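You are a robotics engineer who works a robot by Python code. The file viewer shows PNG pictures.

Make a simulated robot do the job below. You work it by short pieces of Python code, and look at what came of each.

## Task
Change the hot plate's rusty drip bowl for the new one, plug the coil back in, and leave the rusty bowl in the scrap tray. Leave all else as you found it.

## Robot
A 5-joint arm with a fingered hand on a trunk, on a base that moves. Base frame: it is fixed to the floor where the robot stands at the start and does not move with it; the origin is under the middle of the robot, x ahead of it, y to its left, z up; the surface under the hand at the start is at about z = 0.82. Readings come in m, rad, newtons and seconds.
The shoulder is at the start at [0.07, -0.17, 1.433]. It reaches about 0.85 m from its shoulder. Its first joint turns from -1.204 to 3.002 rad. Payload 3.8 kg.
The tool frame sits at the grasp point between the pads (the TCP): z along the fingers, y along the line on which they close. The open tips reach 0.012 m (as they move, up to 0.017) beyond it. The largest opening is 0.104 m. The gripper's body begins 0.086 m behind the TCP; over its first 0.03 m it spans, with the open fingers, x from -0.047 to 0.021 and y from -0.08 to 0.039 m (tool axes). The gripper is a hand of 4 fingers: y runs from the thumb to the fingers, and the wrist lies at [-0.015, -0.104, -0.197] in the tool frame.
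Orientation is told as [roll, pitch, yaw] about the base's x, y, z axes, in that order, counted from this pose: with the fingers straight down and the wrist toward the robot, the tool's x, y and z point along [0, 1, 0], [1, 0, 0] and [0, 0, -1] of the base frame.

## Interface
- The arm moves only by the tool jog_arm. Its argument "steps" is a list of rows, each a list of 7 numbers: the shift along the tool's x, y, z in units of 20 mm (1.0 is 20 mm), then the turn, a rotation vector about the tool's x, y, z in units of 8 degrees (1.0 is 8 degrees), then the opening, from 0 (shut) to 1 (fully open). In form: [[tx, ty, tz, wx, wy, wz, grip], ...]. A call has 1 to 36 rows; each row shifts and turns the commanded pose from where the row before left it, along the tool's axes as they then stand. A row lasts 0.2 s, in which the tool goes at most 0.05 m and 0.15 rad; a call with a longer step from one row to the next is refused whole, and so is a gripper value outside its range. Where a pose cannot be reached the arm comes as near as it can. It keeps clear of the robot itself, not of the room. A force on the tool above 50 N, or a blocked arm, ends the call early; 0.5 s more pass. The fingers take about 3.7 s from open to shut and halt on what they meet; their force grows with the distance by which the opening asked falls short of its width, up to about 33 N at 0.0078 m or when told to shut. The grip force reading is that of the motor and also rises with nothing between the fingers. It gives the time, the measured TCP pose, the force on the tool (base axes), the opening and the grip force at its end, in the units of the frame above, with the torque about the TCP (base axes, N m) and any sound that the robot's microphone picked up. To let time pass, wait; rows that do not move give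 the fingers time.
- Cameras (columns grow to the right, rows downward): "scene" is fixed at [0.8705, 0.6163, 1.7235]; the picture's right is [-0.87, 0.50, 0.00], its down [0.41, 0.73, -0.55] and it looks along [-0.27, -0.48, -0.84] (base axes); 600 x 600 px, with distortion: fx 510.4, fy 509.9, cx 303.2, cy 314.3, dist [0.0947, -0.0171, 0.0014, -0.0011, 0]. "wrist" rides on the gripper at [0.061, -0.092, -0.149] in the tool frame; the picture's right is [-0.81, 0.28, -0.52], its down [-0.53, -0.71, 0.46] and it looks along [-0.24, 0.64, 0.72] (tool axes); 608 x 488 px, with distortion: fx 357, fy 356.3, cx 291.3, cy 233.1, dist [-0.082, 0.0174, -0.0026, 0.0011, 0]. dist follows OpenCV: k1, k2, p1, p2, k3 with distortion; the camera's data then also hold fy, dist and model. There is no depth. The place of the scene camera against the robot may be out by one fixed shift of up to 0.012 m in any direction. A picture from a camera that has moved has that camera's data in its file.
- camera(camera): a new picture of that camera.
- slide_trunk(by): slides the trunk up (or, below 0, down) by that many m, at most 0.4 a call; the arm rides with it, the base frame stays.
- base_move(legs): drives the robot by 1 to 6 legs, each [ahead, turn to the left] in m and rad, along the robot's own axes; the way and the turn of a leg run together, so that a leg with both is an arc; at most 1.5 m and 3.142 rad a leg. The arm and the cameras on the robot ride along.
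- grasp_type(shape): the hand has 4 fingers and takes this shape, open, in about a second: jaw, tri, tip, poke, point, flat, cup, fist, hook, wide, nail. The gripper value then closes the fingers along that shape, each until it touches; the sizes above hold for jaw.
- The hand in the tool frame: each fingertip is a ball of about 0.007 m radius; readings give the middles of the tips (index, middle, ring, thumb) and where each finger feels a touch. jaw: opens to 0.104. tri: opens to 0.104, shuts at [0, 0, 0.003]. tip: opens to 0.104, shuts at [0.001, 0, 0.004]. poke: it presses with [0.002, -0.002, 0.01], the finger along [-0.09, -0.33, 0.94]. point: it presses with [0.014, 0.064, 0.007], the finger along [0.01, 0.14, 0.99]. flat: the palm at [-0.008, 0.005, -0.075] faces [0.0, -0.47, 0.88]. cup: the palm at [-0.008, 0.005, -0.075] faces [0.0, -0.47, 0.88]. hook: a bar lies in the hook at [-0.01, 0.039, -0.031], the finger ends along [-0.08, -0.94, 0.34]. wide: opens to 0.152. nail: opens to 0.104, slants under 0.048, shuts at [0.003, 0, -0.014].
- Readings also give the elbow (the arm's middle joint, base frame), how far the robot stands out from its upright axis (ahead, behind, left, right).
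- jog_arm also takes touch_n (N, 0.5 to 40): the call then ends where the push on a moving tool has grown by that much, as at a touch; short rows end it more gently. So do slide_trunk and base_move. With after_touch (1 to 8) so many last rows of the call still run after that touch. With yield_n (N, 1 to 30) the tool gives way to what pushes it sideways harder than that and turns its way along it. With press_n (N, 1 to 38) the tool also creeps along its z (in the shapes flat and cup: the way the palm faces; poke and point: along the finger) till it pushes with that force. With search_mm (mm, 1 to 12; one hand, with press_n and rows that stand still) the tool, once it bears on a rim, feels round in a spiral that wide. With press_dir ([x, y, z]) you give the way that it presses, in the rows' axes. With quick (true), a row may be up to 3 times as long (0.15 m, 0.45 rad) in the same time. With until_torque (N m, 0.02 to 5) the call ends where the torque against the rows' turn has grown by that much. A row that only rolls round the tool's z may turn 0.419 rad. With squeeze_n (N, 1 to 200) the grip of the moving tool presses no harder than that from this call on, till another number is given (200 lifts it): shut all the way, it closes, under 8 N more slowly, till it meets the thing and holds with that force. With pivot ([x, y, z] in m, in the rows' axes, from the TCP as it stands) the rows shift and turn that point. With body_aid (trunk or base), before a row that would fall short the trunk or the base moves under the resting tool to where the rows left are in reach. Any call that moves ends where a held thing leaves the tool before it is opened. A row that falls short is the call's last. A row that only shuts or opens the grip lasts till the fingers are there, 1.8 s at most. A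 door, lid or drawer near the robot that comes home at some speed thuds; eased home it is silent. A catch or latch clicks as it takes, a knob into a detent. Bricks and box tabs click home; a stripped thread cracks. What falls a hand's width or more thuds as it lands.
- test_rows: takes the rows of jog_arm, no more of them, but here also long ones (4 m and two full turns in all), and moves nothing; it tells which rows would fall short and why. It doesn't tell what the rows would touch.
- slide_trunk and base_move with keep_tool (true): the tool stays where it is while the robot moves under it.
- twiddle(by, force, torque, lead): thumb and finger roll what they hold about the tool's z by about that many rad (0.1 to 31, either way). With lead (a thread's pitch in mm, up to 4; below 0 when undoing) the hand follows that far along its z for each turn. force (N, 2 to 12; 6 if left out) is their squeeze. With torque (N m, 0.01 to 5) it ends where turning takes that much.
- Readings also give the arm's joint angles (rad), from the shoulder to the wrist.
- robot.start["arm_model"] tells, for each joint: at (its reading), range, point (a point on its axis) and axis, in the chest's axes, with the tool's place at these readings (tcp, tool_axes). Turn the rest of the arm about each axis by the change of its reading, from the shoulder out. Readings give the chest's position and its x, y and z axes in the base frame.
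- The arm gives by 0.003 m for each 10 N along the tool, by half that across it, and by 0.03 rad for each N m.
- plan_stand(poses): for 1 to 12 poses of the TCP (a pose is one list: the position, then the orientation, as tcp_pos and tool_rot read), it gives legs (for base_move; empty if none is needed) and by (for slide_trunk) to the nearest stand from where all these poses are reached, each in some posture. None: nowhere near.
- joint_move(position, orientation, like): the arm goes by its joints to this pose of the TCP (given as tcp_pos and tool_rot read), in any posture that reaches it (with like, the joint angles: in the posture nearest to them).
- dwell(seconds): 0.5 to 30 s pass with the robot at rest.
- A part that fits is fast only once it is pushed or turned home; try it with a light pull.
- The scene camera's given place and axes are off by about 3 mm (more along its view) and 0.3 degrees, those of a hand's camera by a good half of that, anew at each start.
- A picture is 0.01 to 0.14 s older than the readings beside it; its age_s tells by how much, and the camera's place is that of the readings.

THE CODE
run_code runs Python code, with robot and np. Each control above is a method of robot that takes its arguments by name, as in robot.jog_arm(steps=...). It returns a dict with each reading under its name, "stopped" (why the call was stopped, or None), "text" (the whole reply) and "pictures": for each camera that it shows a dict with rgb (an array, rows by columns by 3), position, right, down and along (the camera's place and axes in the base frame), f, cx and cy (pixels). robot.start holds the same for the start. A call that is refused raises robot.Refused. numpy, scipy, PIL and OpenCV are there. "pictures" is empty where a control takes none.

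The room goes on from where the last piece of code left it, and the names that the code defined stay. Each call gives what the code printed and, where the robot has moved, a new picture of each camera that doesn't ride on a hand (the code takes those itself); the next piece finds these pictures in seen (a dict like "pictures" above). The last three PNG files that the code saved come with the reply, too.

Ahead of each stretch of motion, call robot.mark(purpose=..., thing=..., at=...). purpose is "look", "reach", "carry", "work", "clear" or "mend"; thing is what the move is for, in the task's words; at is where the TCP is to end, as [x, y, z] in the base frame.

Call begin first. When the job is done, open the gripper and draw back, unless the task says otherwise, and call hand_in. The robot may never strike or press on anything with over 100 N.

Request:
begin()

```text
The code runs in /workdir/runs/start0.
clock: 0.0
tcp_pos: [0.3603, -0.3452, 1.0327]
tool_rot: [0.0, -0.001, 0.002]
wrist_force: [-0.3, 0.5, 0.0]
torque: [0.02, -0.02, 0.02]
grip_width: 0.1037
gripper_force: 0.2
shape: jaw
fingertips: [[0.0058, 0.0587, 0.0041], [-0.0109, 0.0595, 0.0039], [-0.0281, 0.0596, -0.0001], [-0.0007, -0.0588, 0.0028]]
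joint angles: [-0.925, 1.703, 0.0, 2.217, 0.0, -0.646, 1.703]
elbow: [0.1229, -0.5074, 1.4364]
trunk travel left (down, up): [-0.886, 0.054]
robot x, y, heading: [0.0003, -0.0001, -0.0]
stands out: [0.436, 0.272, 0.309, 0.578]
chest position: [0.0005, -0.0011, 1.4331]
chest axes: [[1.0, 0.0, 0.0], [0.0, 1.0, 0.0003], [0.0, -0.0003, 1.0]]
at 0 s; pictures: scene
```

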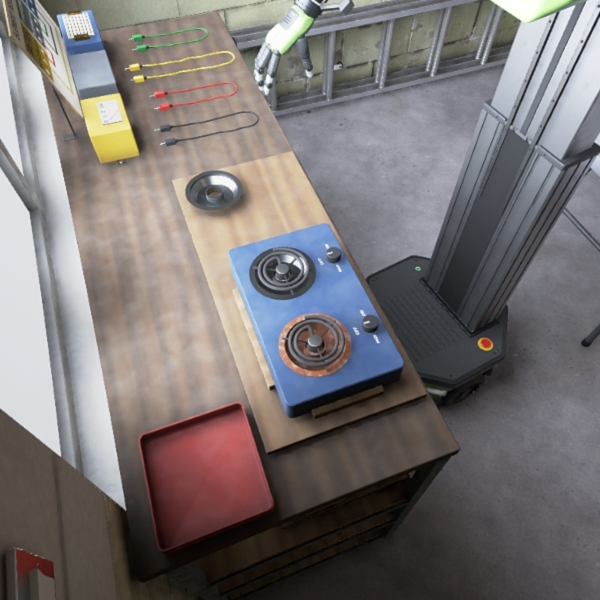

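```python
from PIL import Image
import cv2
print(robot.start.keys())
print(robot.start['arm_model'])
r=robot.camera(camera='scene'); S0=r['pictures']['scene']
print({k:v for k,v in S0.items() if k!='rgb'})
r=robot.camera(camera='wrist'); W0=r['pictures']['wrist']
print({k:v for k,v in W0.items() if k!='rgb'})
Image.fromarray(W0['rgb']).save('w0.png')
def crop(P,x0,y0,x1,y1,s,name):
    im=Image.fromarray(P['rgb']).crop((x0,y0,x1,y1)).resize(((x1-x0)*s,(y1-y0)*s),Image.BICUBIC); im.save(name)
crop(S0,220,210,420,440,5,'a.png')
crop(S0,170,150,270,230,8,'b.png')
```

```text
dict_keys(['stopped', 'text', 'clock', 'tcp_pos', 'tool_rot', 'wrist_force', 'torque', 'grip_width', 'gripper_force', 'shape', 'fingertips', 'joint angles', 'elbow', 'trunk travel left (down, up)', 'robot x, y, heading', 'stands out', 'chest position', 'chest axes', 'pictures', 'arm_model'])
{'at': [-0.92502, 1.70257, 0.0, 2.21674, 0.0, -0.64577, 1.70257], 'range': [[-1.15192, 2.96706], [-0.40143, 2.56563], [0.0, 0.0], [0.03491, 2.51327], [0.0, 0.0], [-2.00713, 2.00713], [-3.00197, 3.00197]], 'point': [[0.07, -0.1, 0.0001], [0.07, -0.1692, 0.0001], [0.0807, -0.2702, 0.0082], [0.1235, -0.5058, 0.0034], [0.1745, -0.4751, -0.0712], [0.255, -0.3602, -0.2033], [0.2881, -0.3602, -0.2472]], 'axis': [[0.0, -1.0, 0.0003], [-0.6019, 0.0002, 0.7986], [0.0, 0.0, 0.0], [0.7917, 0.1316, 0.5966], [0.0, 0.0, 0.0], [0.7917, 0.1316, 0.5966], [0.6019, -0.0001, -0.7986]], 'slides': [False, False, False, False, False, False, False], 'tcp': [0.3595, -0.3452, -0.4005], 'tool_axes': [[-0.0001, 1.0, -0.0002], [1.0, 0.0001, 0.0001], [0.0001, -0.0002, -1.0]]}
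{'position': array([0.8705, 0.6163, 1.7235]), 'right': array([-0.8684,  0.4959,  0.    ]), 'down': array([ 0.4145,  0.7258, -0.549 ]), 'along': array([-0.2723, -0.4767, -0.8358]), 'f': 510.4, 'cx': 303.2, 'cy': 314.3, 'fy': 509.9, 'dist': array([ 0.0947, -0.0171,  0.0014, -0.0011,  0.    ]), 'model': 'radial', 'age_s': 0.098}
{'position': array([ 0.2684, -0.2849,  1.1811]), 'right': array([ 0.277 , -0.8096,  0.5173]), 'down': array([-0.7126, -0.5343, -0.4546]), 'along': array([ 0.6445, -0.2427, -0.7251]), 'f': 357.0, 'cx': 291.3, 'cy': 233.1, 'fy': 356.3, 'dist': array([-0.082 ,  0.0174, -0.0026,  0.0011,  0.    ]), 'model': 'radial', 'age_s': 0.096}
at 0 s; pictures: w0.png, a.png, b.png
```

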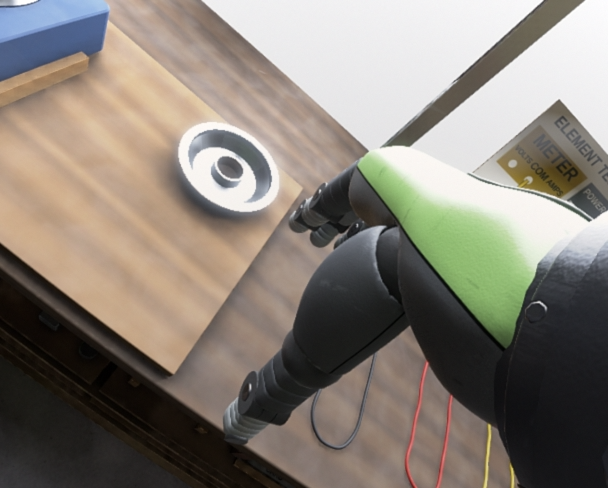

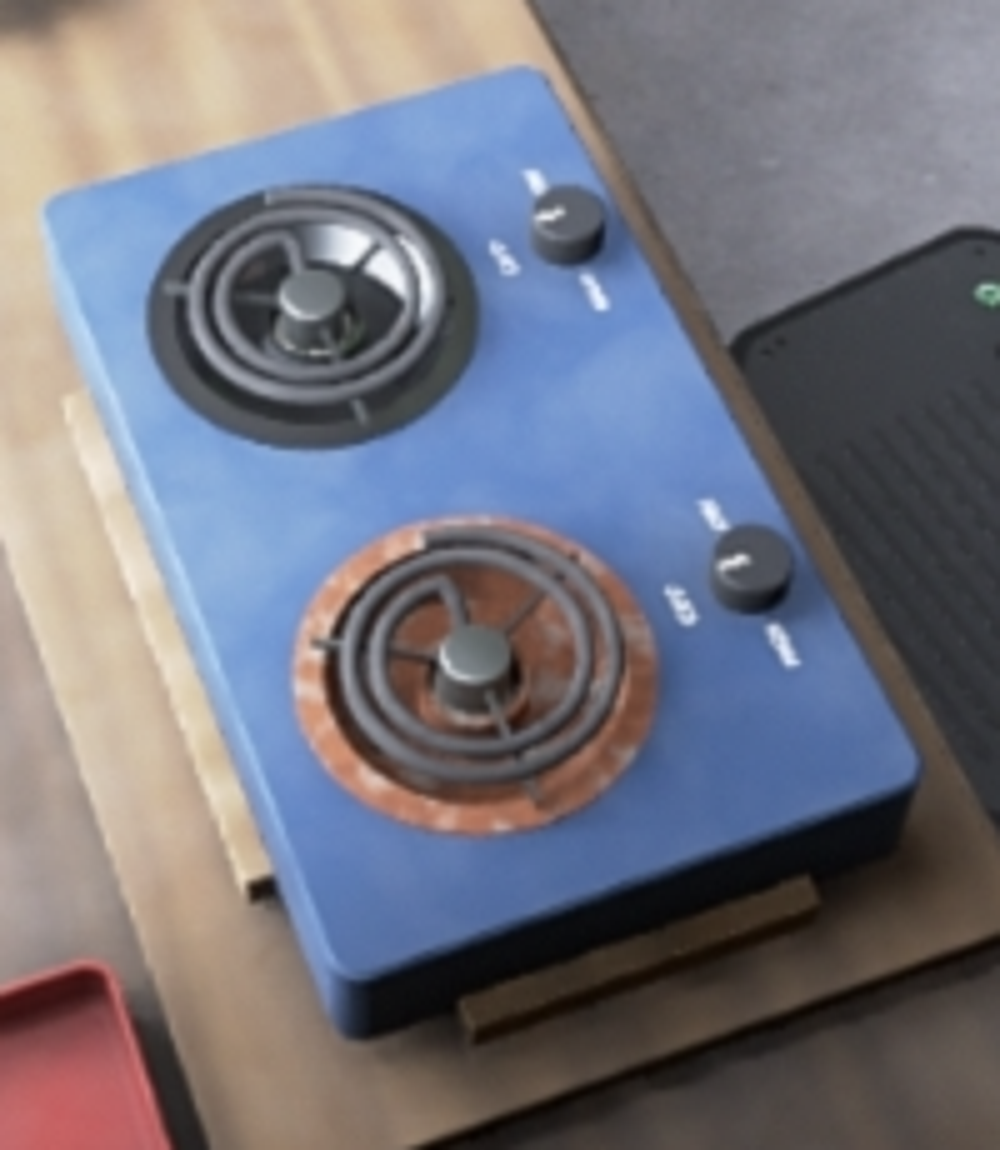

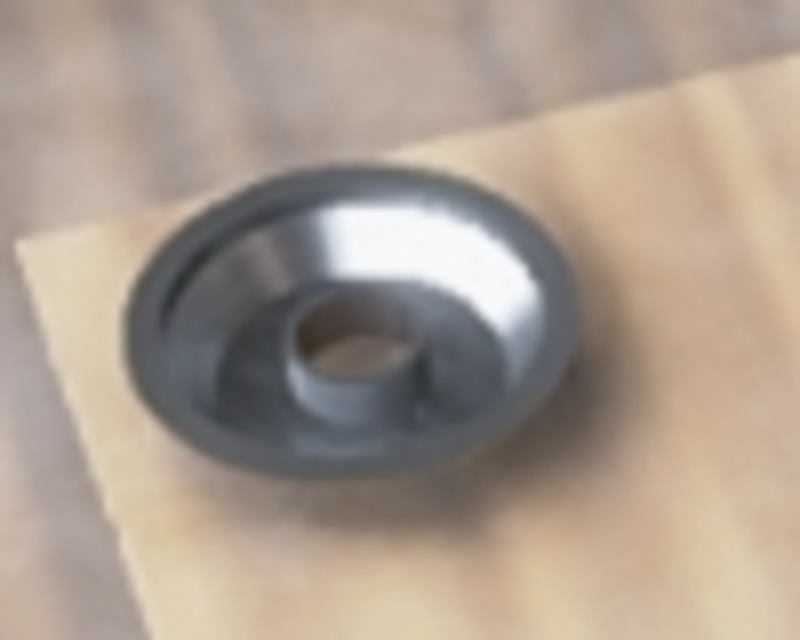

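```python
from scipy.spatial.transform import Rotation as Rot
from scipy.optimize import least_squares
def KK(P): return np.array([[P['f'],0,P['cx']],[0,P['fy'],P['cy']],[0,0,1.]])
def RR(P): return np.array([P['right'],P['down'],P['along']])
def ray(P,u,v):
    p=cv2.undistortPoints(np.array([[[u,v]]],float),KK(P),np.array(P['dist'],float))[0,0]
    d=RR(P).T@np.array([p[0],p[1],1.]); return d/np.linalg.norm(d)
def onz(P,u,v,z):
    d=ray(P,u,v); o=np.array(P['position']); return o+d*(z-o[2])/d[2]
def proj(P,X):
    X=np.atleast_2d(np.array(X,float)); c=(X-P['position'])@RR(P).T
    return cv2.projectPoints(c,np.zeros(3),np.zeros(3),KK(P),np.array(P['dist'],float))[0][:,0]
def tri(*obs):
    A=np.zeros((3,3));b=np.zeros(3)
    for P,u,v in obs:
        d=ray(P,u,v);M=np.eye(3)-np.outer(d,d);A+=M;b+=M@P['position']
    X=np.linalg.solve(A,b)
    return X,[np.round(proj(P,X)[0]-[u,v],1) for P,u,v in obs]
np.set_printoptions(precision=4,suppress=True)
crop(W0,160,105,320,235,6,'a.png')
print('board corner',tri((S0,172,180),(W0,303,188)))
print('board corner2',tri((S0,293,151),(W0,174,373)))
print('collar top',tri((S0,170+357/8-.5,150+335/8-.5),(W0,228,167)))
for z in (.82,.88,.9,.92): print(z,onz(S0,220+476/5,210+655/5,z),onz(S0,220+313/5,210+293/5,z))
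crop(W0,0,0,160,130,6,'b.png')
crop(S0,270,300,362,385,11,'c.png')
```

```text
board corner (array([ 0.6653, -0.3938,  0.8364]), [array([0.8, 0.8]), array([ 1.6, -0.4])])
board corner2 (array([ 0.3523, -0.3438,  0.8377]), [array([0.1, 0. ]), array([ 0.2, -0.1])])
collar top (array([ 0.5964, -0.2869,  0.855 ]), [array([1.4, 1. ]), array([ 2.9, -0.7])])
0.82 [0.5873 0.17   0.82  ] [ 0.5553 -0.0289  0.82  ]
0.88 [0.6061 0.1996 0.88  ] [0.5762 0.014  0.88  ]
0.9 [0.6123 0.2095 0.9   ] [0.5832 0.0283 0.9   ]
0.92 [0.6186 0.2194 0.92  ] [0.5902 0.0425 0.92  ]
at 0 s; pictures: a.png, b.png, c.png
```

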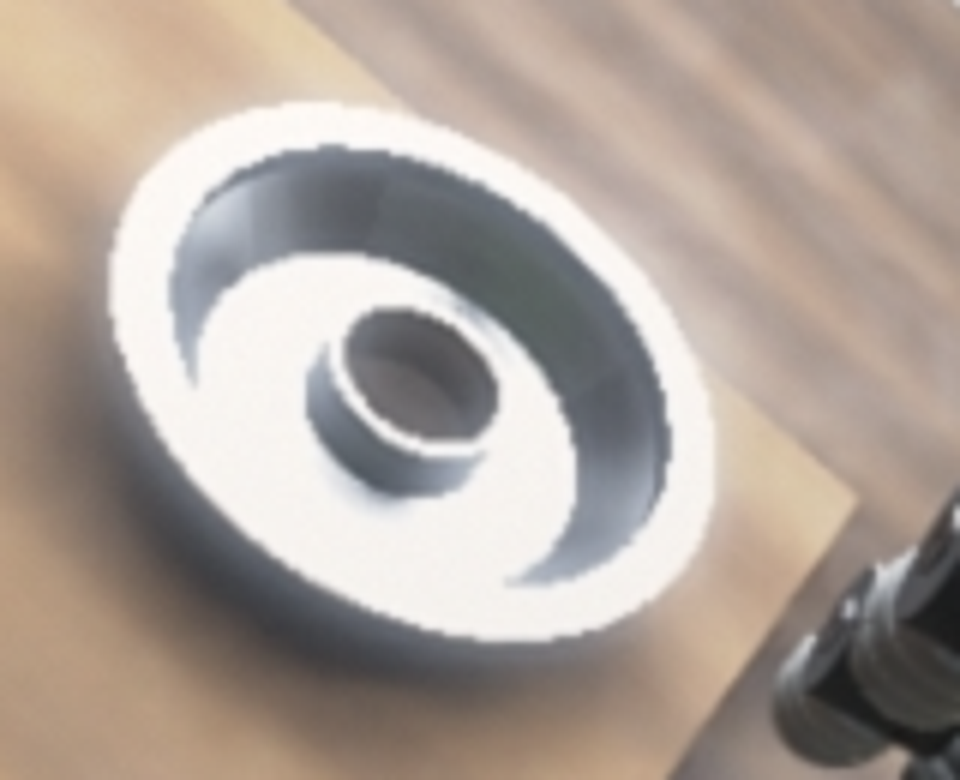

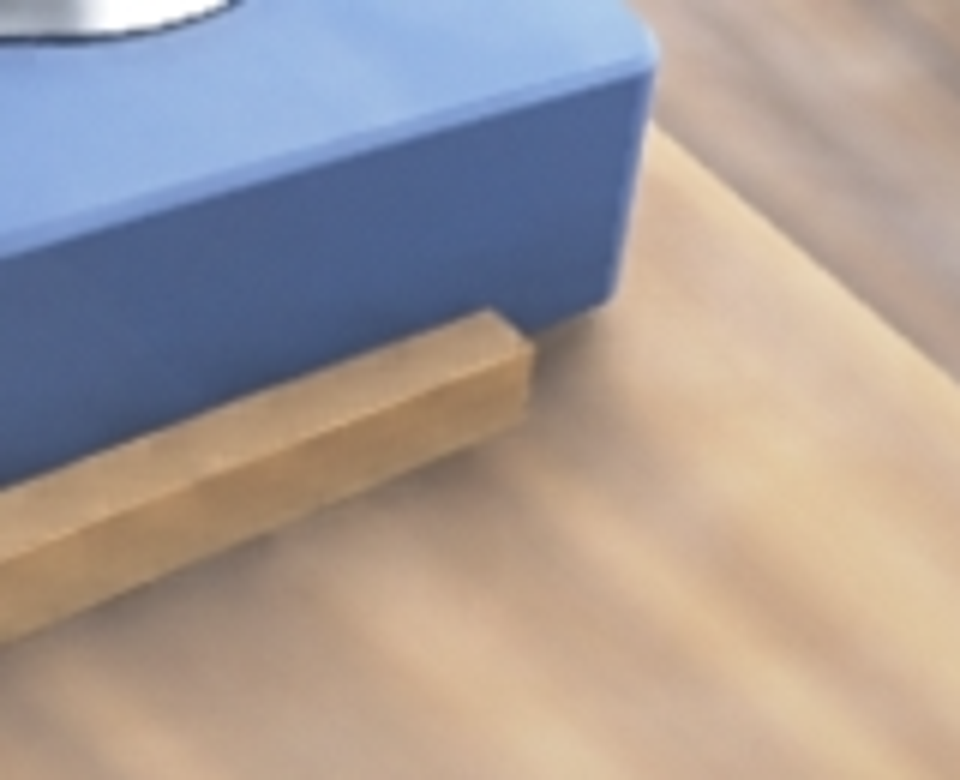

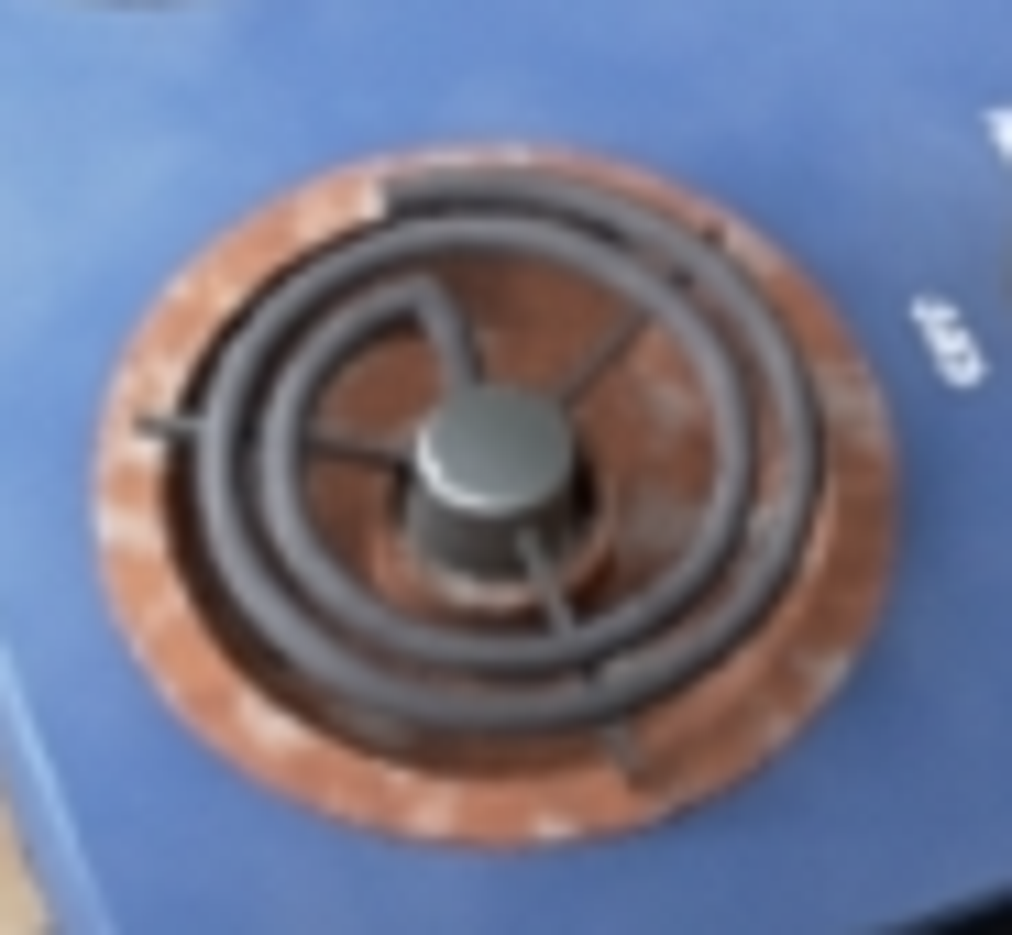

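```python
def fitc(obs,x0,fix={}):
    # obs: [(P, pts)], params x,y,z,r
    names=['x','y','z','r']; free=[i for i,n in enumerate(names) if n not in fix]
    def full(p):
        q=np.array(x0,float); q[free]=p
        for n,v in fix.items(): q[names.index(n)]=v
        return q
    def res(p):
        q=full(p); out=[]
        t=np.linspace(0,2*np.pi,1440)
        C=np.c_[q[0]+q[3]*np.cos(t),q[1]+q[3]*np.sin(t),np.full_like(t,q[2])]
        for P,pts in obs:
            for u,v in pts:
                X=onz(P,u,v,q[2]); out.append((np.hypot(X[0]-q[0],X[1]-q[1])-q[3])*P['f']/np.linalg.norm(X-P['position']))
        return np.array(out)
    s=least_squares(res,np.array(x0,float)[free]); return full(s.x),np.sqrt(np.mean(s.fun**2))
def cp(pts,x0,y0,s): return [(x0+(u+.5)/s-.5,y0+(v+.5)/s-.5) for u,v in pts]
nbS=cp([(124,340),(150,262),(230,190),(350,160),(470,185),(555,245),(582,310),(550,395),(450,460),(330,479),(210,450),(145,400)],170,150,8)
nbW=cp([(108,280),(135,190),(210,122),(320,100),(450,130),(600,225),(690,345),(718,460),(680,570),(600,630),(510,642),(380,612),(230,510),(140,390)],160,105,6)
print(fitc([(S0,nbS),(W0,nbW)],[.6,-.28,.86,.06]))
for z in (.85,.855,.86,.865): print(z,fitc([(S0,nbS)],[.6,-.28,.86,.06],{'z':z}),fitc([(W0,nbW)],[.6,-.28,.86,.06],{'z':z}))
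rbS=cp([(92,500),(125,360),(220,235),(350,165),(500,143),(660,180),(800,280),(880,400),(900,500),(865,640),(760,770),(630,835),(500,850),(340,820),(200,730),(115,610)],270,300,11)
for z in (.88,.89,.9,.91): print(z,fitc([(S0,rbS)],[.6,.2,.86,.06],{'z':z}))
for p in [(139,437),(243,402),(275,507),(160,553)]: print('tray',onz(S0,*p,.845))
for p in [(172,180),(293,151),(427,394),(267,452)]: print('board',onz(S0,*p,.834))
for p in [(459,449),(218,12),(133,580)]: print('table',onz(S0,*p,.82))
for p in [(228,250),(328,222),(405,364),(288,407)]: print('plate',onz(S0,*p,.895))
print(tri((S0,229,251),(W0,108,9)))
```

```text
(array([ 0.5948, -0.2875,  0.8618,  0.0676]), np.float64(1.1438206447557633))
0.85 (array([ 0.594, -0.304,  0.85 ,  0.068]), np.float64(0.43424204161111674)) (array([ 0.6061, -0.2868,  0.85  ,  0.07  ]), np.float64(0.4323035726677153))
0.855 (array([ 0.5955, -0.2987,  0.855 ,  0.0676]), np.float64(0.43424204161111957)) (array([ 0.601 , -0.2867,  0.855 ,  0.069 ]), np.float64(0.4323035726677088))
0.86 (array([ 0.5971, -0.2935,  0.86  ,  0.0672]), np.float64(0.43424204161111574)) (array([ 0.5959, -0.2867,  0.86  ,  0.0679]), np.float64(0.4323035726677153))
0.865 (array([ 0.5987, -0.2882,  0.865 ,  0.0668]), np.float64(0.4342420416111275)) (array([ 0.5908, -0.2867,  0.865 ,  0.0669]), np.float64(0.4323035726677103))
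0.88 (array([0.61  , 0.2038, 0.88  , 0.0699]), np.float64(0.2960242992891515))
0.89 (array([0.6131, 0.2087, 0.89  , 0.0691]), np.float64(0.2960242992891455))
0.9 (array([0.6162, 0.2136, 0.9   , 0.0683]), np.float64(0.29602429928915636))
0.91 (array([0.6193, 0.2185, 0.91  , 0.0674]), np.float64(0.2960242992891528))
tray [0.9621 0.1961 0.845 ]
tray [0.7765 0.2282 0.845 ]
tray [0.8107 0.4192 0.845 ]
tray [0.9946 0.3885 0.845 ]
board [ 0.6653 -0.4     0.834 ]
board [ 0.3502 -0.348   0.834 ]
board [0.4675 0.3799 0.834 ]
board [0.7797 0.3292 0.834 ]
table [0.4773 0.4883 0.82  ]
table [ 0.2261 -1.0785  0.82  ]
table [1.0461 0.3962 0.82  ]
plate [ 0.6577 -0.076   0.895 ]
plate [ 0.4327 -0.0402  0.895 ]
plate [0.4935 0.3294 0.895 ]
plate [0.7186 0.2974 0.895 ]
(array([ 0.6568, -0.067 ,  0.899 ]), [array([1. , 0.5]), array([ 2. , -0.2])])
at 0 s; pictures: none, as the robot has not moved
```

```python
AM=robot.start['arm_model']; JI=[0,1,3,5,6]
q0=np.array(AM['at'])[JI]; lo=np.array(AM['range'])[JI,0]; hi=np.array(AM['range'])[JI,1]
PT=np.array(AM['point'])[JI]; AX=np.array(AM['axis'])[JI]
R0=np.array([[0,1,0],[1,0,0],[0,0,-1.]]).T
def Rz(a): return Rot.from_euler('z',a).as_matrix()
def Rt(rpy): return Rot.from_euler('xyz',rpy).as_matrix()@R0
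def fk(q,cz=1.4331,base=(0,0,0),all=False):
    R=np.eye(3);t=np.zeros(3);pts=[]
    for i in range(5):
        pts.append(R@PT[i]+t)
        Ri=Rot.from_rotvec(AX[i]/np.linalg.norm(AX[i])*(q[i]-q0[i])).as_matrix()
        t=t+R@(PT[i]-Ri@PT[i]); R=R@Ri
    p=R@np.array(AM['tcp'])+t; Rm=R@np.array(AM['tool_axes']).T
    B=Rz(base[2]); o=np.array([base[0],base[1],cz])
    if all: return B@p+o,B@Rm,[B@x+o for x in pts]
    return B@p+o,B@Rm
def ik(p,yaw,base=(0,0,0),qi=None,czi=1.35,cz=None):
    # yaw None -> free yaw with cz fixed
    qi=q0 if qi is None else qi
    def res(x):
        P,R=fk(x[:5],x[5] if cz is None else cz,base)
        return np.r_[P-p,.3*Rot.from_matrix(R@Rt([0,0,yaw if cz is None else x[5]]).T).as_rotvec()]
    if cz is None: s=least_squares(res,np.r_[np.clip(qi,lo+1e-3,hi-1e-3),czi],bounds=(np.r_[lo,.55],np.r_[hi,1.487]))
    else: s=least_squares(res,np.r_[np.clip(qi,lo+1e-3,hi-1e-3),yaw],bounds=(np.r_[lo,-4],np.r_[hi,4]))
    return s.x,np.linalg.norm(s.fun)
T={'coil':[.62,.22,.92],'new':[.595,-.287,.845],'tray':[.886,.308,.84],'tableA':[.80,.05,.87],'boardB':[.47,-.18,.89]}
for h in (0,.4,.8):
  print('heading',h)
  for n,p in T.items():
    for cz in (1.43,1.33,1.23,1.13):
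        x,e=ik(np.array(p),.5,(0,0,h),cz=cz)
        print('  ',n,cz,x,round(e,4))
for p in [(368,278),(413,256),(432,262),(507,308),(503,355),(452,385),(425,378)]: print(onz(S0,*p,.2),onz(S0,*p,.3))
```

```text
heading 0
   coil 1.43 [-0.6831  1.8597  2.4826 -0.2093  1.3221  0.8705] 0.5327
   coil 1.33 [-0.5565  2.0264  2.5133 -0.224   1.5908  0.8043] 0.4931
   coil 1.23 [-0.503   2.5656  2.4509 -0.3824  2.6635  0.1261] 0.4567
   coil 1.13 [-0.3237  2.5656  2.4751 -0.2863  2.633   0.2193] 0.4366
   new 1.43 [-1.1519  2.5656  1.8209 -0.4213  2.7591 -0.2063] 0.2188
   new 1.33 [-1.1519  2.5656  1.7924 -0.4328  2.8046 -0.2522] 0.1333
   new 1.23 [-1.0828  2.5656  1.7915 -0.3969  2.7655 -0.2114] 0.075
   new 1.13 [-0.8761  2.5656  1.8164 -0.2051  2.5704  0.01  ] 0.0382
   tray 1.43 [-0.8986  2.5656  2.0797 -0.396   3.002  -0.3227] 0.743
   tray 1.33 [-0.7842  2.5656  2.1249 -0.37    3.001  -0.2871] 0.7079
   tray 1.23 [-0.6555  2.5656  2.1651 -0.3301  2.9354 -0.1911] 0.6792
   tray 1.13 [-0.5255  2.5656  2.1926 -0.2794  2.882  -0.1039] 0.6573
   tableA 1.43 [-1.0376  2.5656  1.9156 -0.408   3.002  -0.3766] 0.497
   tableA 1.33 [-0.901   2.5656  1.9736 -0.3711  2.9184 -0.2727] 0.4576
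   tableA 1.23 [-0.7552  2.5656  2.0187 -0.3122  2.8195 -0.1499] 0.4257
   tableA 1.13 [-0.6093  2.5656  2.044  -0.2349  2.7464 -0.0448] 0.4023
   boardB 1.43 [-0.9196  1.84    2.1582 -0.1409  1.2562  0.7309] 0.2193
   boardB 1.33 [-1.1197  2.5656  2.199  -0.7581  2.7857 -0.2181] 0.1187
   boardB 1.23 [-0.8814  2.5656  2.3052 -0.6396  2.5586  0.0377] 0.0717
   boardB 1.13 [-0.6163  2.5656  2.3278 -0.3665  2.3494  0.3248] 0.0347
heading 0.4
   coil 1.43 [-1.0509  2.5656  2.0146 -0.498   2.911   0.099 ] 0.3364
   coil 1.33 [-0.8788  2.5656  2.0885 -0.435   2.7618  0.2696] 0.2951
   coil 1.23 [-0.7008  2.5656  2.136  -0.3365  2.6421  0.4253] 0.2623
   coil 1.13 [-0.5234  2.5656  2.15   -0.2052  2.5627  0.5546] 0.2405
   new 1.43 [ 0.032   0.5571  1.2074 -0.8996  1.0729 -0.5931] 0.0
   new 1.33 [-1.1519  2.0045  1.7258 -0.4634  2.4491 -0.1044] 0.0578
   new 1.23 [-0.9041  1.8232  1.556   0.1344  1.6705  0.5927] 0.0
   new 1.13 [-0.9486  2.0609  1.128   1.1421  1.0243  1.6321] 0.0
   tray 1.43 [-1.1437  2.5656  1.6153 -0.2967  3.002  -0.0182] 0.5227
   tray 1.33 [-1.0366  2.5656  1.6529 -0.2661  3.002   0.0015] 0.4816
   tray 1.23 [-0.9185  2.5656  1.6857 -0.222   2.9606  0.0601] 0.4485
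   tray 1.13 [-0.7923  2.5656  1.7092 -0.1613  2.8807  0.1539] 0.4238
   tableA 1.43 [-1.1519  2.5656  1.6219 -0.3054  2.9066  0.0573] 0.2868
   tableA 1.33 [-1.1519  2.5656  1.5503 -0.2624  2.9411  0.0248] 0.2269
   tableA 1.23 [-1.0357  2.5656  1.5558 -0.1794  2.8467  0.1216] 0.1878
   tableA 1.13 [-0.8777  2.5656  1.5672 -0.0533  2.723   0.2596] 0.1609
   boardB 1.43 [-0.3802  0.513   1.8775 -0.9905  0.8601 -0.1418] 0.0
   boardB 1.33 [-0.9448  1.6653  2.0075 -0.1674  1.3015  0.8511] 0.0192
   boardB 1.23 [-0.9695  1.9121  2.4073 -1.0783  2.1869  0.0523] 0.0317
   boardB 1.13 [-0.8485  1.8993  2.5133 -1.2034  2.1284  0.0729] 0.0978
heading 0.8
   coil 1.43 [-1.1519  2.5656  1.8039 -0.4324  2.7854  0.566 ] 0.1497
   coil 1.33 [-1.139   2.5656  1.7752 -0.4334  2.8155  0.5356] 0.0803
   coil 1.23 [-0.9324  2.5656  1.8187 -0.2687  2.6149  0.754 ] 0.0397
   coil 1.13 [-0.725   2.5656  1.7755  0.0284  2.4264  0.9968] 0.0154
   new 1.43 [-0.6869  0.953   1.2109 -0.2529  1.5707 -0.0408] 0.0126
   new 1.33 [-1.1519  1.4404  1.5588 -0.5768  2.4242 -0.3106] 0.0174
   new 1.23 [-1.1519  1.4964  1.6831 -0.85    2.5397 -0.4061] 0.1061
   new 1.13 [-1.0057  1.4156  2.0317 -1.496   2.4922 -0.5894] 0.1856
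   tray 1.43 [-1.1519  2.5656  1.433  -0.1962  2.8357  0.4979] 0.3372
   tray 1.33 [-1.1519  2.5656  1.343  -0.1345  2.8684  0.4671] 0.2641
   tray 1.23 [-1.1519  2.5656  1.2213 -0.0357  2.8986  0.4397] 0.2034
   tray 1.13 [-1.1519  2.5656  1.053   0.1214  2.9249  0.4176] 0.1634
   tableA 1.43 [-1.1519  2.1815  1.5204 -0.2667  2.5658  0.3602] 0.1946
   tableA 1.33 [-1.1519  2.2466  1.4308 -0.1897  2.6097  0.3809] 0.1098
   tableA 1.23 [-1.1519  2.3085  1.2687 -0.0118  2.6356  0.4221] 0.0325
   tableA 1.13 [-1.0203  2.2922  1.1225  0.3149  2.4308  0.6329] 0.0
   boardB 1.43 [-0.6949  0.7785  1.9249 -1.3825  2.0291 -0.7607] 0.0
   boardB 1.33 [-1.1519  1.3817  2.2416 -1.3242  2.463  -0.4204] 0.0209
   boardB 1.23 [-1.1243  1.4141  2.5133 -1.7267  2.5257 -0.4912] 0.0786
   boardB 1.13 [-0.7041  1.1185  2.5133 -2.0071  2.1005 -0.6143] 0.1439
[ 0.0829 -0.2737  0.2   ] [ 0.1346 -0.2153  0.3   ]
[-0.1254 -0.2765  0.2   ] [-0.06   -0.2179  0.3   ]
[-0.1699 -0.2167  0.2   ] [-0.1016 -0.162   0.3   ]
[-0.2685  0.0829  0.2   ] [-0.1937  0.1179  0.3   ]
[-0.1266  0.2209  0.2   ] [-0.0612  0.2468  0.3   ]
[0.0907 0.2254 0.2   ] [0.1419 0.251  0.3   ]
[0.151  0.1628 0.2   ] [0.1983 0.1925 0.3   ]
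at 0 s; pictures: none, as the robot has not moved
```

```python
qs=np.array([-.3,0,1.3,-.6,0.])
for h in (0,.3,.6,.9):
  print('heading',h)
  for n,p in T.items():
    for cz in (1.43,1.33,1.23):
        x,e=ik(np.array(p),h,(0,0,h),qi=qs,cz=cz)
        print('  ',n,cz,x.round(2),round(e,4))
print(robot.plan_stand(poses=[[.62,.22,.92,0,0,.6],[.62,.22,1.02,0,0,.6]])['text'])
print(robot.plan_stand(poses=[[.886,.308,.84,0,0,.5],[.62,.22,.92,0,0,.6],[.62,.22,1.02,0,0,.6]])['text'])
```

```text
heading 0
   coil 1.43 [ 0.89 -0.4   0.17 -0.46 -0.33  0.58] 0.0675
   coil 1.33 [ 0.97 -0.4   0.36 -0.78 -0.29  0.57] 0.0901
   coil 1.23 [ 1.   -0.4   0.69 -1.16 -0.26  0.56] 0.1135
   new 1.43 [ 0.39  0.19  0.96 -0.72  0.3  -0.31] 0.0
   new 1.33 [ 0.34  0.23  1.38 -1.11  0.36 -0.37] 0.0
   new 1.23 [ 0.41  0.25  1.63 -1.44  0.39 -0.42] 0.0
   tray 1.43 [ 0.93 -0.4   0.18 -0.28 -0.26  0.49] 0.2879
   tray 1.33 [ 1.04 -0.4   0.18 -0.37 -0.19  0.47] 0.2502
   tray 1.23 [ 1.16 -0.4   0.18 -0.48 -0.12  0.44] 0.2239
   tableA 1.43 [ 0.93 -0.22  0.19 -0.37 -0.18  0.31] 0.1186
   tableA 1.33 [ 1.07 -0.24  0.18 -0.53 -0.16  0.32] 0.0762
   tableA 1.23 [ 1.22 -0.25  0.18 -0.7  -0.12  0.33] 0.0466
   boardB 1.43 [-0.06  0.06  1.72 -1.02  0.09 -0.07] 0.0
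   boardB 1.33 [-0.01  0.07  2.03 -1.38  0.11 -0.09] 0.0
   boardB 1.23 [ 0.15  0.08  2.24 -1.75  0.13 -0.11] 0.0
heading 0.3
   coil 1.43 [ 0.67 -0.25  0.72 -0.79 -0.32  0.72] 0.0
   coil 1.33 [ 0.65 -0.28  1.11 -1.17 -0.37  0.77] 0.0
   coil 1.23 [ 0.74 -0.3   1.3  -1.45 -0.37  0.81] 0.0
   new 1.43 [ 0.13  0.47  1.17 -0.84  0.84 -0.5 ] 0.0
   new 1.33 [ 0.11  0.55  1.53 -1.3   1.05 -0.71] 0.0
   new 1.23 [ 0.23  0.61  1.72 -1.73  1.18 -0.96] 0.0
   tray 1.43 [ 0.96 -0.17  0.19 -0.31 -0.11  0.52] 0.2395
   tray 1.33 [ 1.07 -0.18  0.19 -0.41 -0.09  0.52] 0.1973
   tray 1.23 [ 1.19 -0.19  0.19 -0.53 -0.07  0.52] 0.1657
   tableA 1.43 [ 0.92  0.04  0.19 -0.39  0.05  0.23] 0.0747
   tableA 1.33 [ 1.06  0.04  0.19 -0.57  0.04  0.23] 0.0304
   tableA 1.23 [ 1.22  0.04  0.19 -0.77  0.03  0.24] 0.0002
   boardB 1.43 [-0.28  0.39  1.85 -1.01  0.66 -0.14] 0.0
   boardB 1.33 [-0.23  0.48  2.16 -1.43  0.84 -0.31] 0.0
   boardB 1.23 [-0.03  0.51  2.38 -1.93  0.94 -0.52] 0.0
heading 0.6
   coil 1.43 [ 0.46  0.02  1.14 -0.95  0.03  0.56] 0.0
   coil 1.33 [ 0.49  0.02  1.45 -1.29  0.04  0.56] 0.0
   coil 1.23 [ 0.61  0.03  1.62 -1.58  0.04  0.55] 0.0
   new 1.43 [ 0.1   0.62  1.01 -1.37  1.89 -1.43] 0.0042
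   new 1.33 [-0.91  1.42  1.51 -0.15  1.69  0.26] 0.0121
   new 1.23 [-1.04  1.67  1.67 -0.54  2.25 -0.1 ] 0.0681
   tray 1.43 [ 0.95  0.1   0.19 -0.33  0.1   0.45] 0.1955
   tray 1.33 [ 1.06  0.1   0.19 -0.44  0.09  0.45] 0.1516
   tray 1.23 [ 1.19  0.1   0.19 -0.58  0.08  0.45] 0.1191
   tableA 1.43 [ 0.86  0.31  0.19 -0.41  0.33  0.1 ] 0.0379
   tableA 1.33 [ 0.85  0.34  0.52 -0.79  0.37  0.04] 0.0
   tableA 1.23 [ 0.81  0.37  0.94 -1.19  0.43 -0.03] 0.0
   boardB 1.43 [-0.68  0.81  1.89 -0.77  1.22  0.04] 0.0
   boardB 1.33 [-0.99  1.42  2.22 -1.06  2.01 -0.1 ] 0.0
   boardB 1.23 [-0.98  1.52  2.5  -1.5   2.22 -0.28] 0.0556
heading 0.9
   coil 1.43 [ 0.25  0.33  1.38 -1.07  0.56  0.35] 0.0
   coil 1.33 [ 0.3   0.38  1.65 -1.43  0.63  0.25] 0.0
   coil 1.23 [ 0.45  0.41  1.81 -1.76  0.65  0.17] 0.0
   new 1.43 [-0.78  0.97  1.18 -0.3   1.8  -0.15] 0.0
   new 1.33 [-1.15  1.32  1.5  -0.59  2.46 -0.38] 0.0341
   new 1.23 [-1.15  1.37  1.65 -0.91  2.57 -0.48] 0.1226
   tray 1.43 [ 0.88  0.37  0.19 -0.35  0.36  0.35] 0.1593
   tray 1.33 [ 1.    0.39  0.19 -0.48  0.32  0.33] 0.114
   tray 1.23 [ 1.15  0.41  0.19 -0.63  0.27  0.32] 0.0808
   tableA 1.43 [ 0.73  0.57  0.18 -0.46  0.72 -0.11] 0.0136
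   tableA 1.33 [ 0.56  0.64  0.81 -1.09  0.99 -0.36] 0.0
   tableA 1.23 [ 0.61  0.7   1.06 -1.46  1.07 -0.52] 0.0
   boardB 1.43 [-0.89  0.89  1.93 -1.25  2.19 -0.64] 0.0
   boardB 1.33 [-1.15  1.25  2.23 -1.42  2.52 -0.53] 0.0354
   boardB 1.23 [-1.15  1.31  2.51 -1.82  2.6  -0.58] 0.0904
legs: None
by: None
legs: None
by: None
at 0 s; pictures: scene
```

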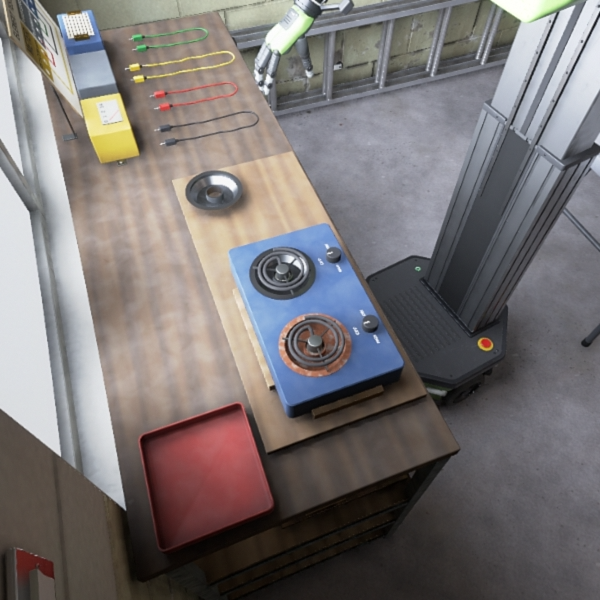

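```python
im=S0['rgb'].astype(float)/255
Sg=dict(S0); Sg['rgb']=(im**.5*255).astype(np.uint8)
crop(Sg,340,130,600,480,3,'a.png')
crop(Sg,130,420,480,600,3,'b.png')
Wg=dict(W0); Wg['rgb']=((W0['rgb']/255.)**.5*255).astype(np.uint8)
crop(Wg,0,220,360,488,3,'c.png')
for p in [(585,343),(565,208),(445,405),(470,398),(385,538)]: print(p,onz(S0,*p,0.0),onz(S0,*p,0.1))
for p in [(0,255),(170,388),(300,478)]: print(onz(W0,*p,.82))
```

```text
(585, 343) [-0.5582  0.278   0.    ] [-0.4753  0.2976  0.1   ]
(565, 208) [-1.0148 -0.2795  0.    ] [-0.9054 -0.2276  0.1   ]
(445, 405) [0.0602 0.2236 0.    ] [0.1072 0.2464 0.1   ]
(470, 398) [-0.0348  0.2457  0.    ] [0.0178 0.2672 0.1   ]
(385, 538) [0.4994 0.4769 0.    ] [0.5209 0.485  0.1   ]
[ 0.3758 -0.1586  0.82  ]
[ 0.3427 -0.3496  0.82  ]
[ 0.3169 -0.5097  0.82  ]
at 0 s; pictures: a.png, b.png, c.png
```

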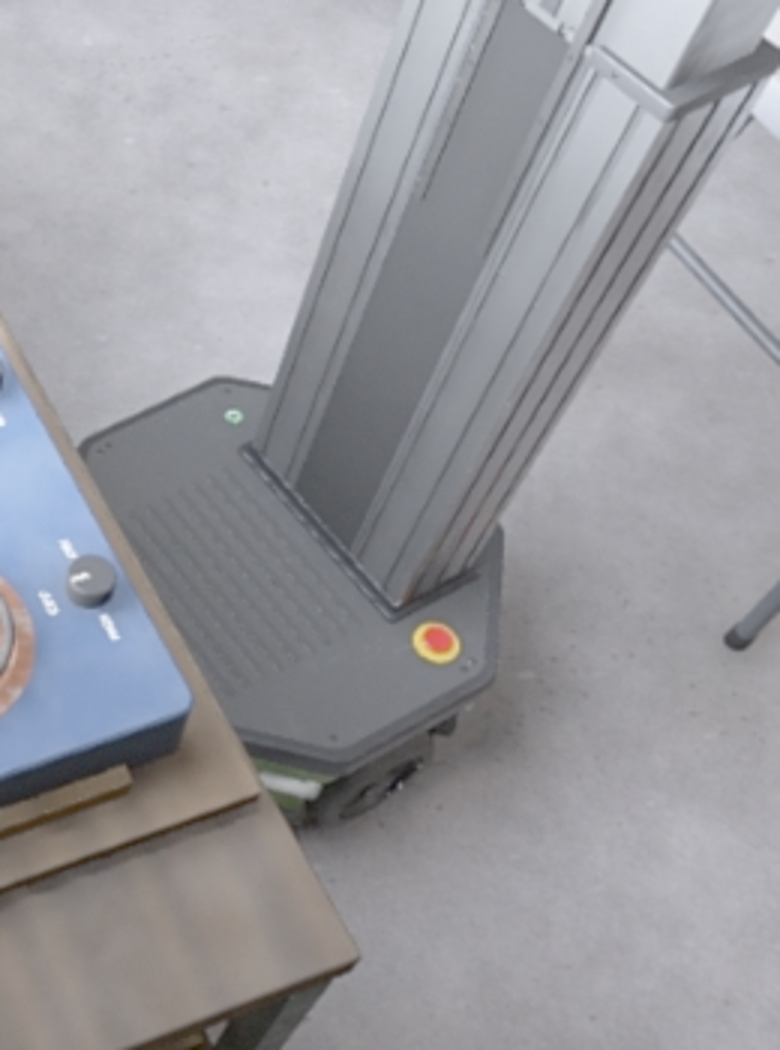

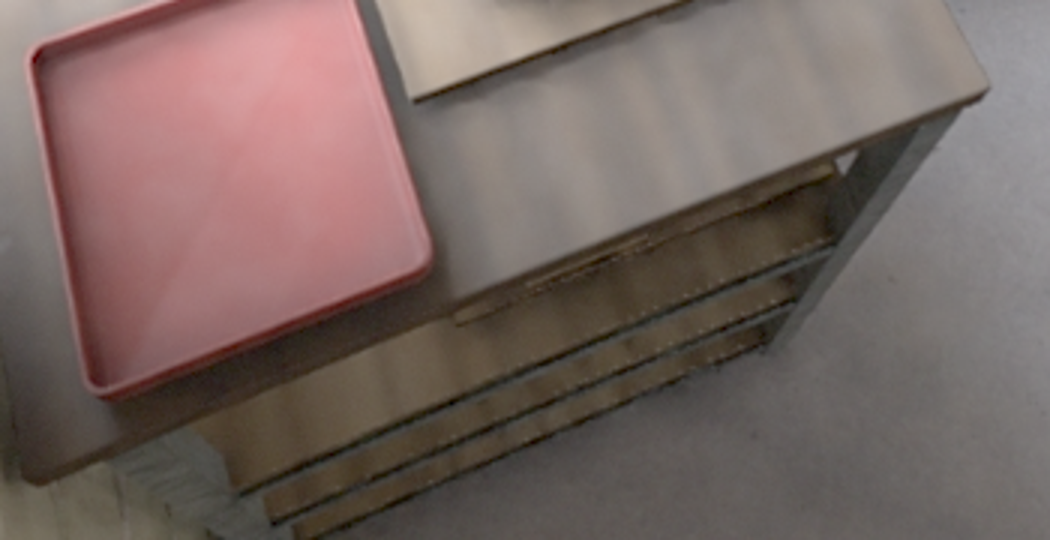

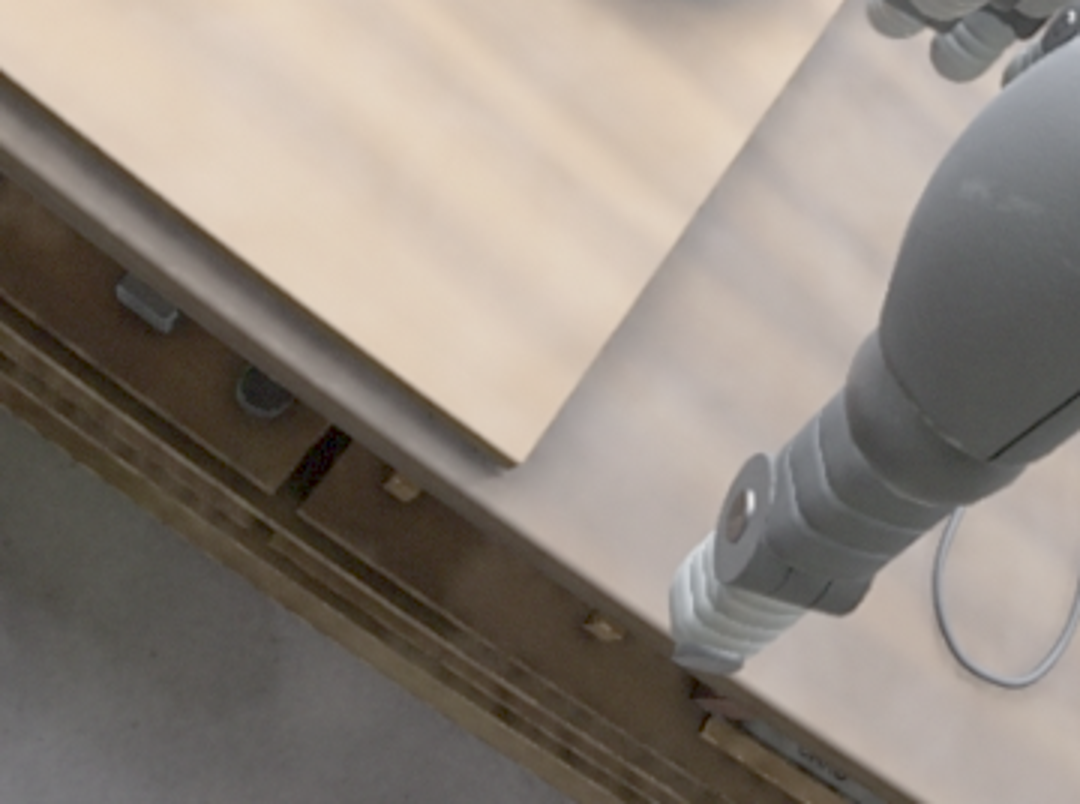

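```python
def show(r):
    global L
    L=r
    print(r['text'])
B=np.array([.096,.24]); a=np.arctan2(B[1],B[0]); d=np.linalg.norm(B)
robot.mark(purpose='reach',thing='coil',at=[.62,.22,.92])
r=robot.base_move(legs=[[0,float(a)],[float(d),0],[0,float(.285-a)]]); show(r)
W1=robot.camera(camera='wrist')['pictures']['wrist']; Image.fromarray(W1['rgb']).save('w.png')
```

```text
clock: 7.3
tcp_pos: [0.5415, 0.0126, 1.0321]
tool_rot: [0.0, 0.001, 0.298]
wrist_force: [0.2, -0.3, 0.6]
torque: [-0.01, 0.0, -0.03]
grip_width: 0.1037
gripper_force: 0.2
shape: jaw
fingertips: [[0.0058, 0.0587, 0.0041], [-0.0109, 0.0595, 0.0039], [-0.0281, 0.0596, -0.0001], [-0.0007, -0.0588, 0.0028]]
joint angles: [-0.925, 1.703, 0.0, 2.217, 0.0, -0.646, 1.703]
elbow: [0.3648, -0.2129, 1.4379]
trunk travel left (down, up): [-0.886, 0.054]
robot x, y, heading: [0.0948, 0.2368, 0.291]
stands out: [0.436, 0.272, 0.309, 0.578]
chest position: [0.0968, 0.2359, 1.4345]
chest axes: [[0.9557, 0.2943, 0.0], [-0.2943, 0.9557, 0.0002], [0.0001, -0.0002, 1.0]]
at 7 s; pictures: scene, w.png
```

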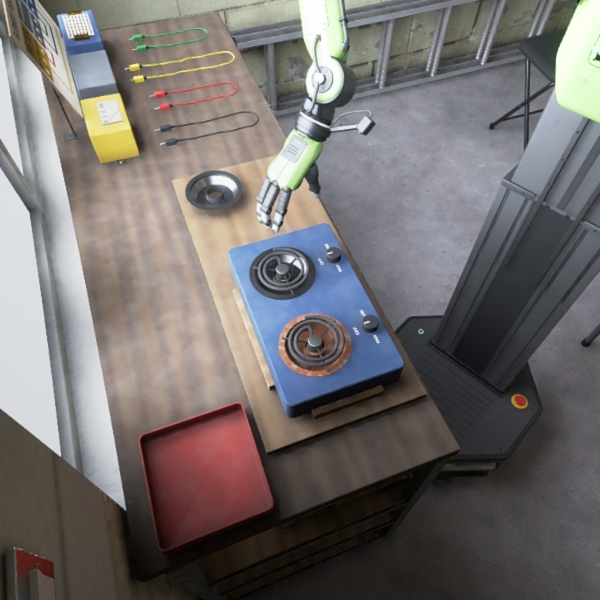

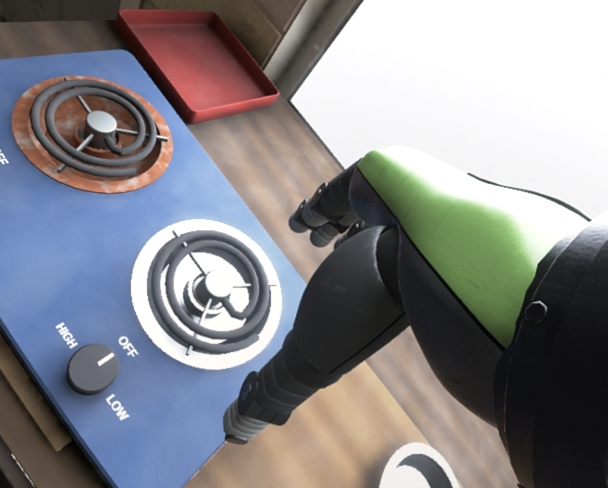

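```python
crop(W1,0,60,190,210,6,'a.png')
crop(W1,120,205,300,380,6,'b.png')
crop(W1,105,0,295,135,6,'c.png')
```

```text
at 7 s; pictures: a.png, b.png, c.png
```

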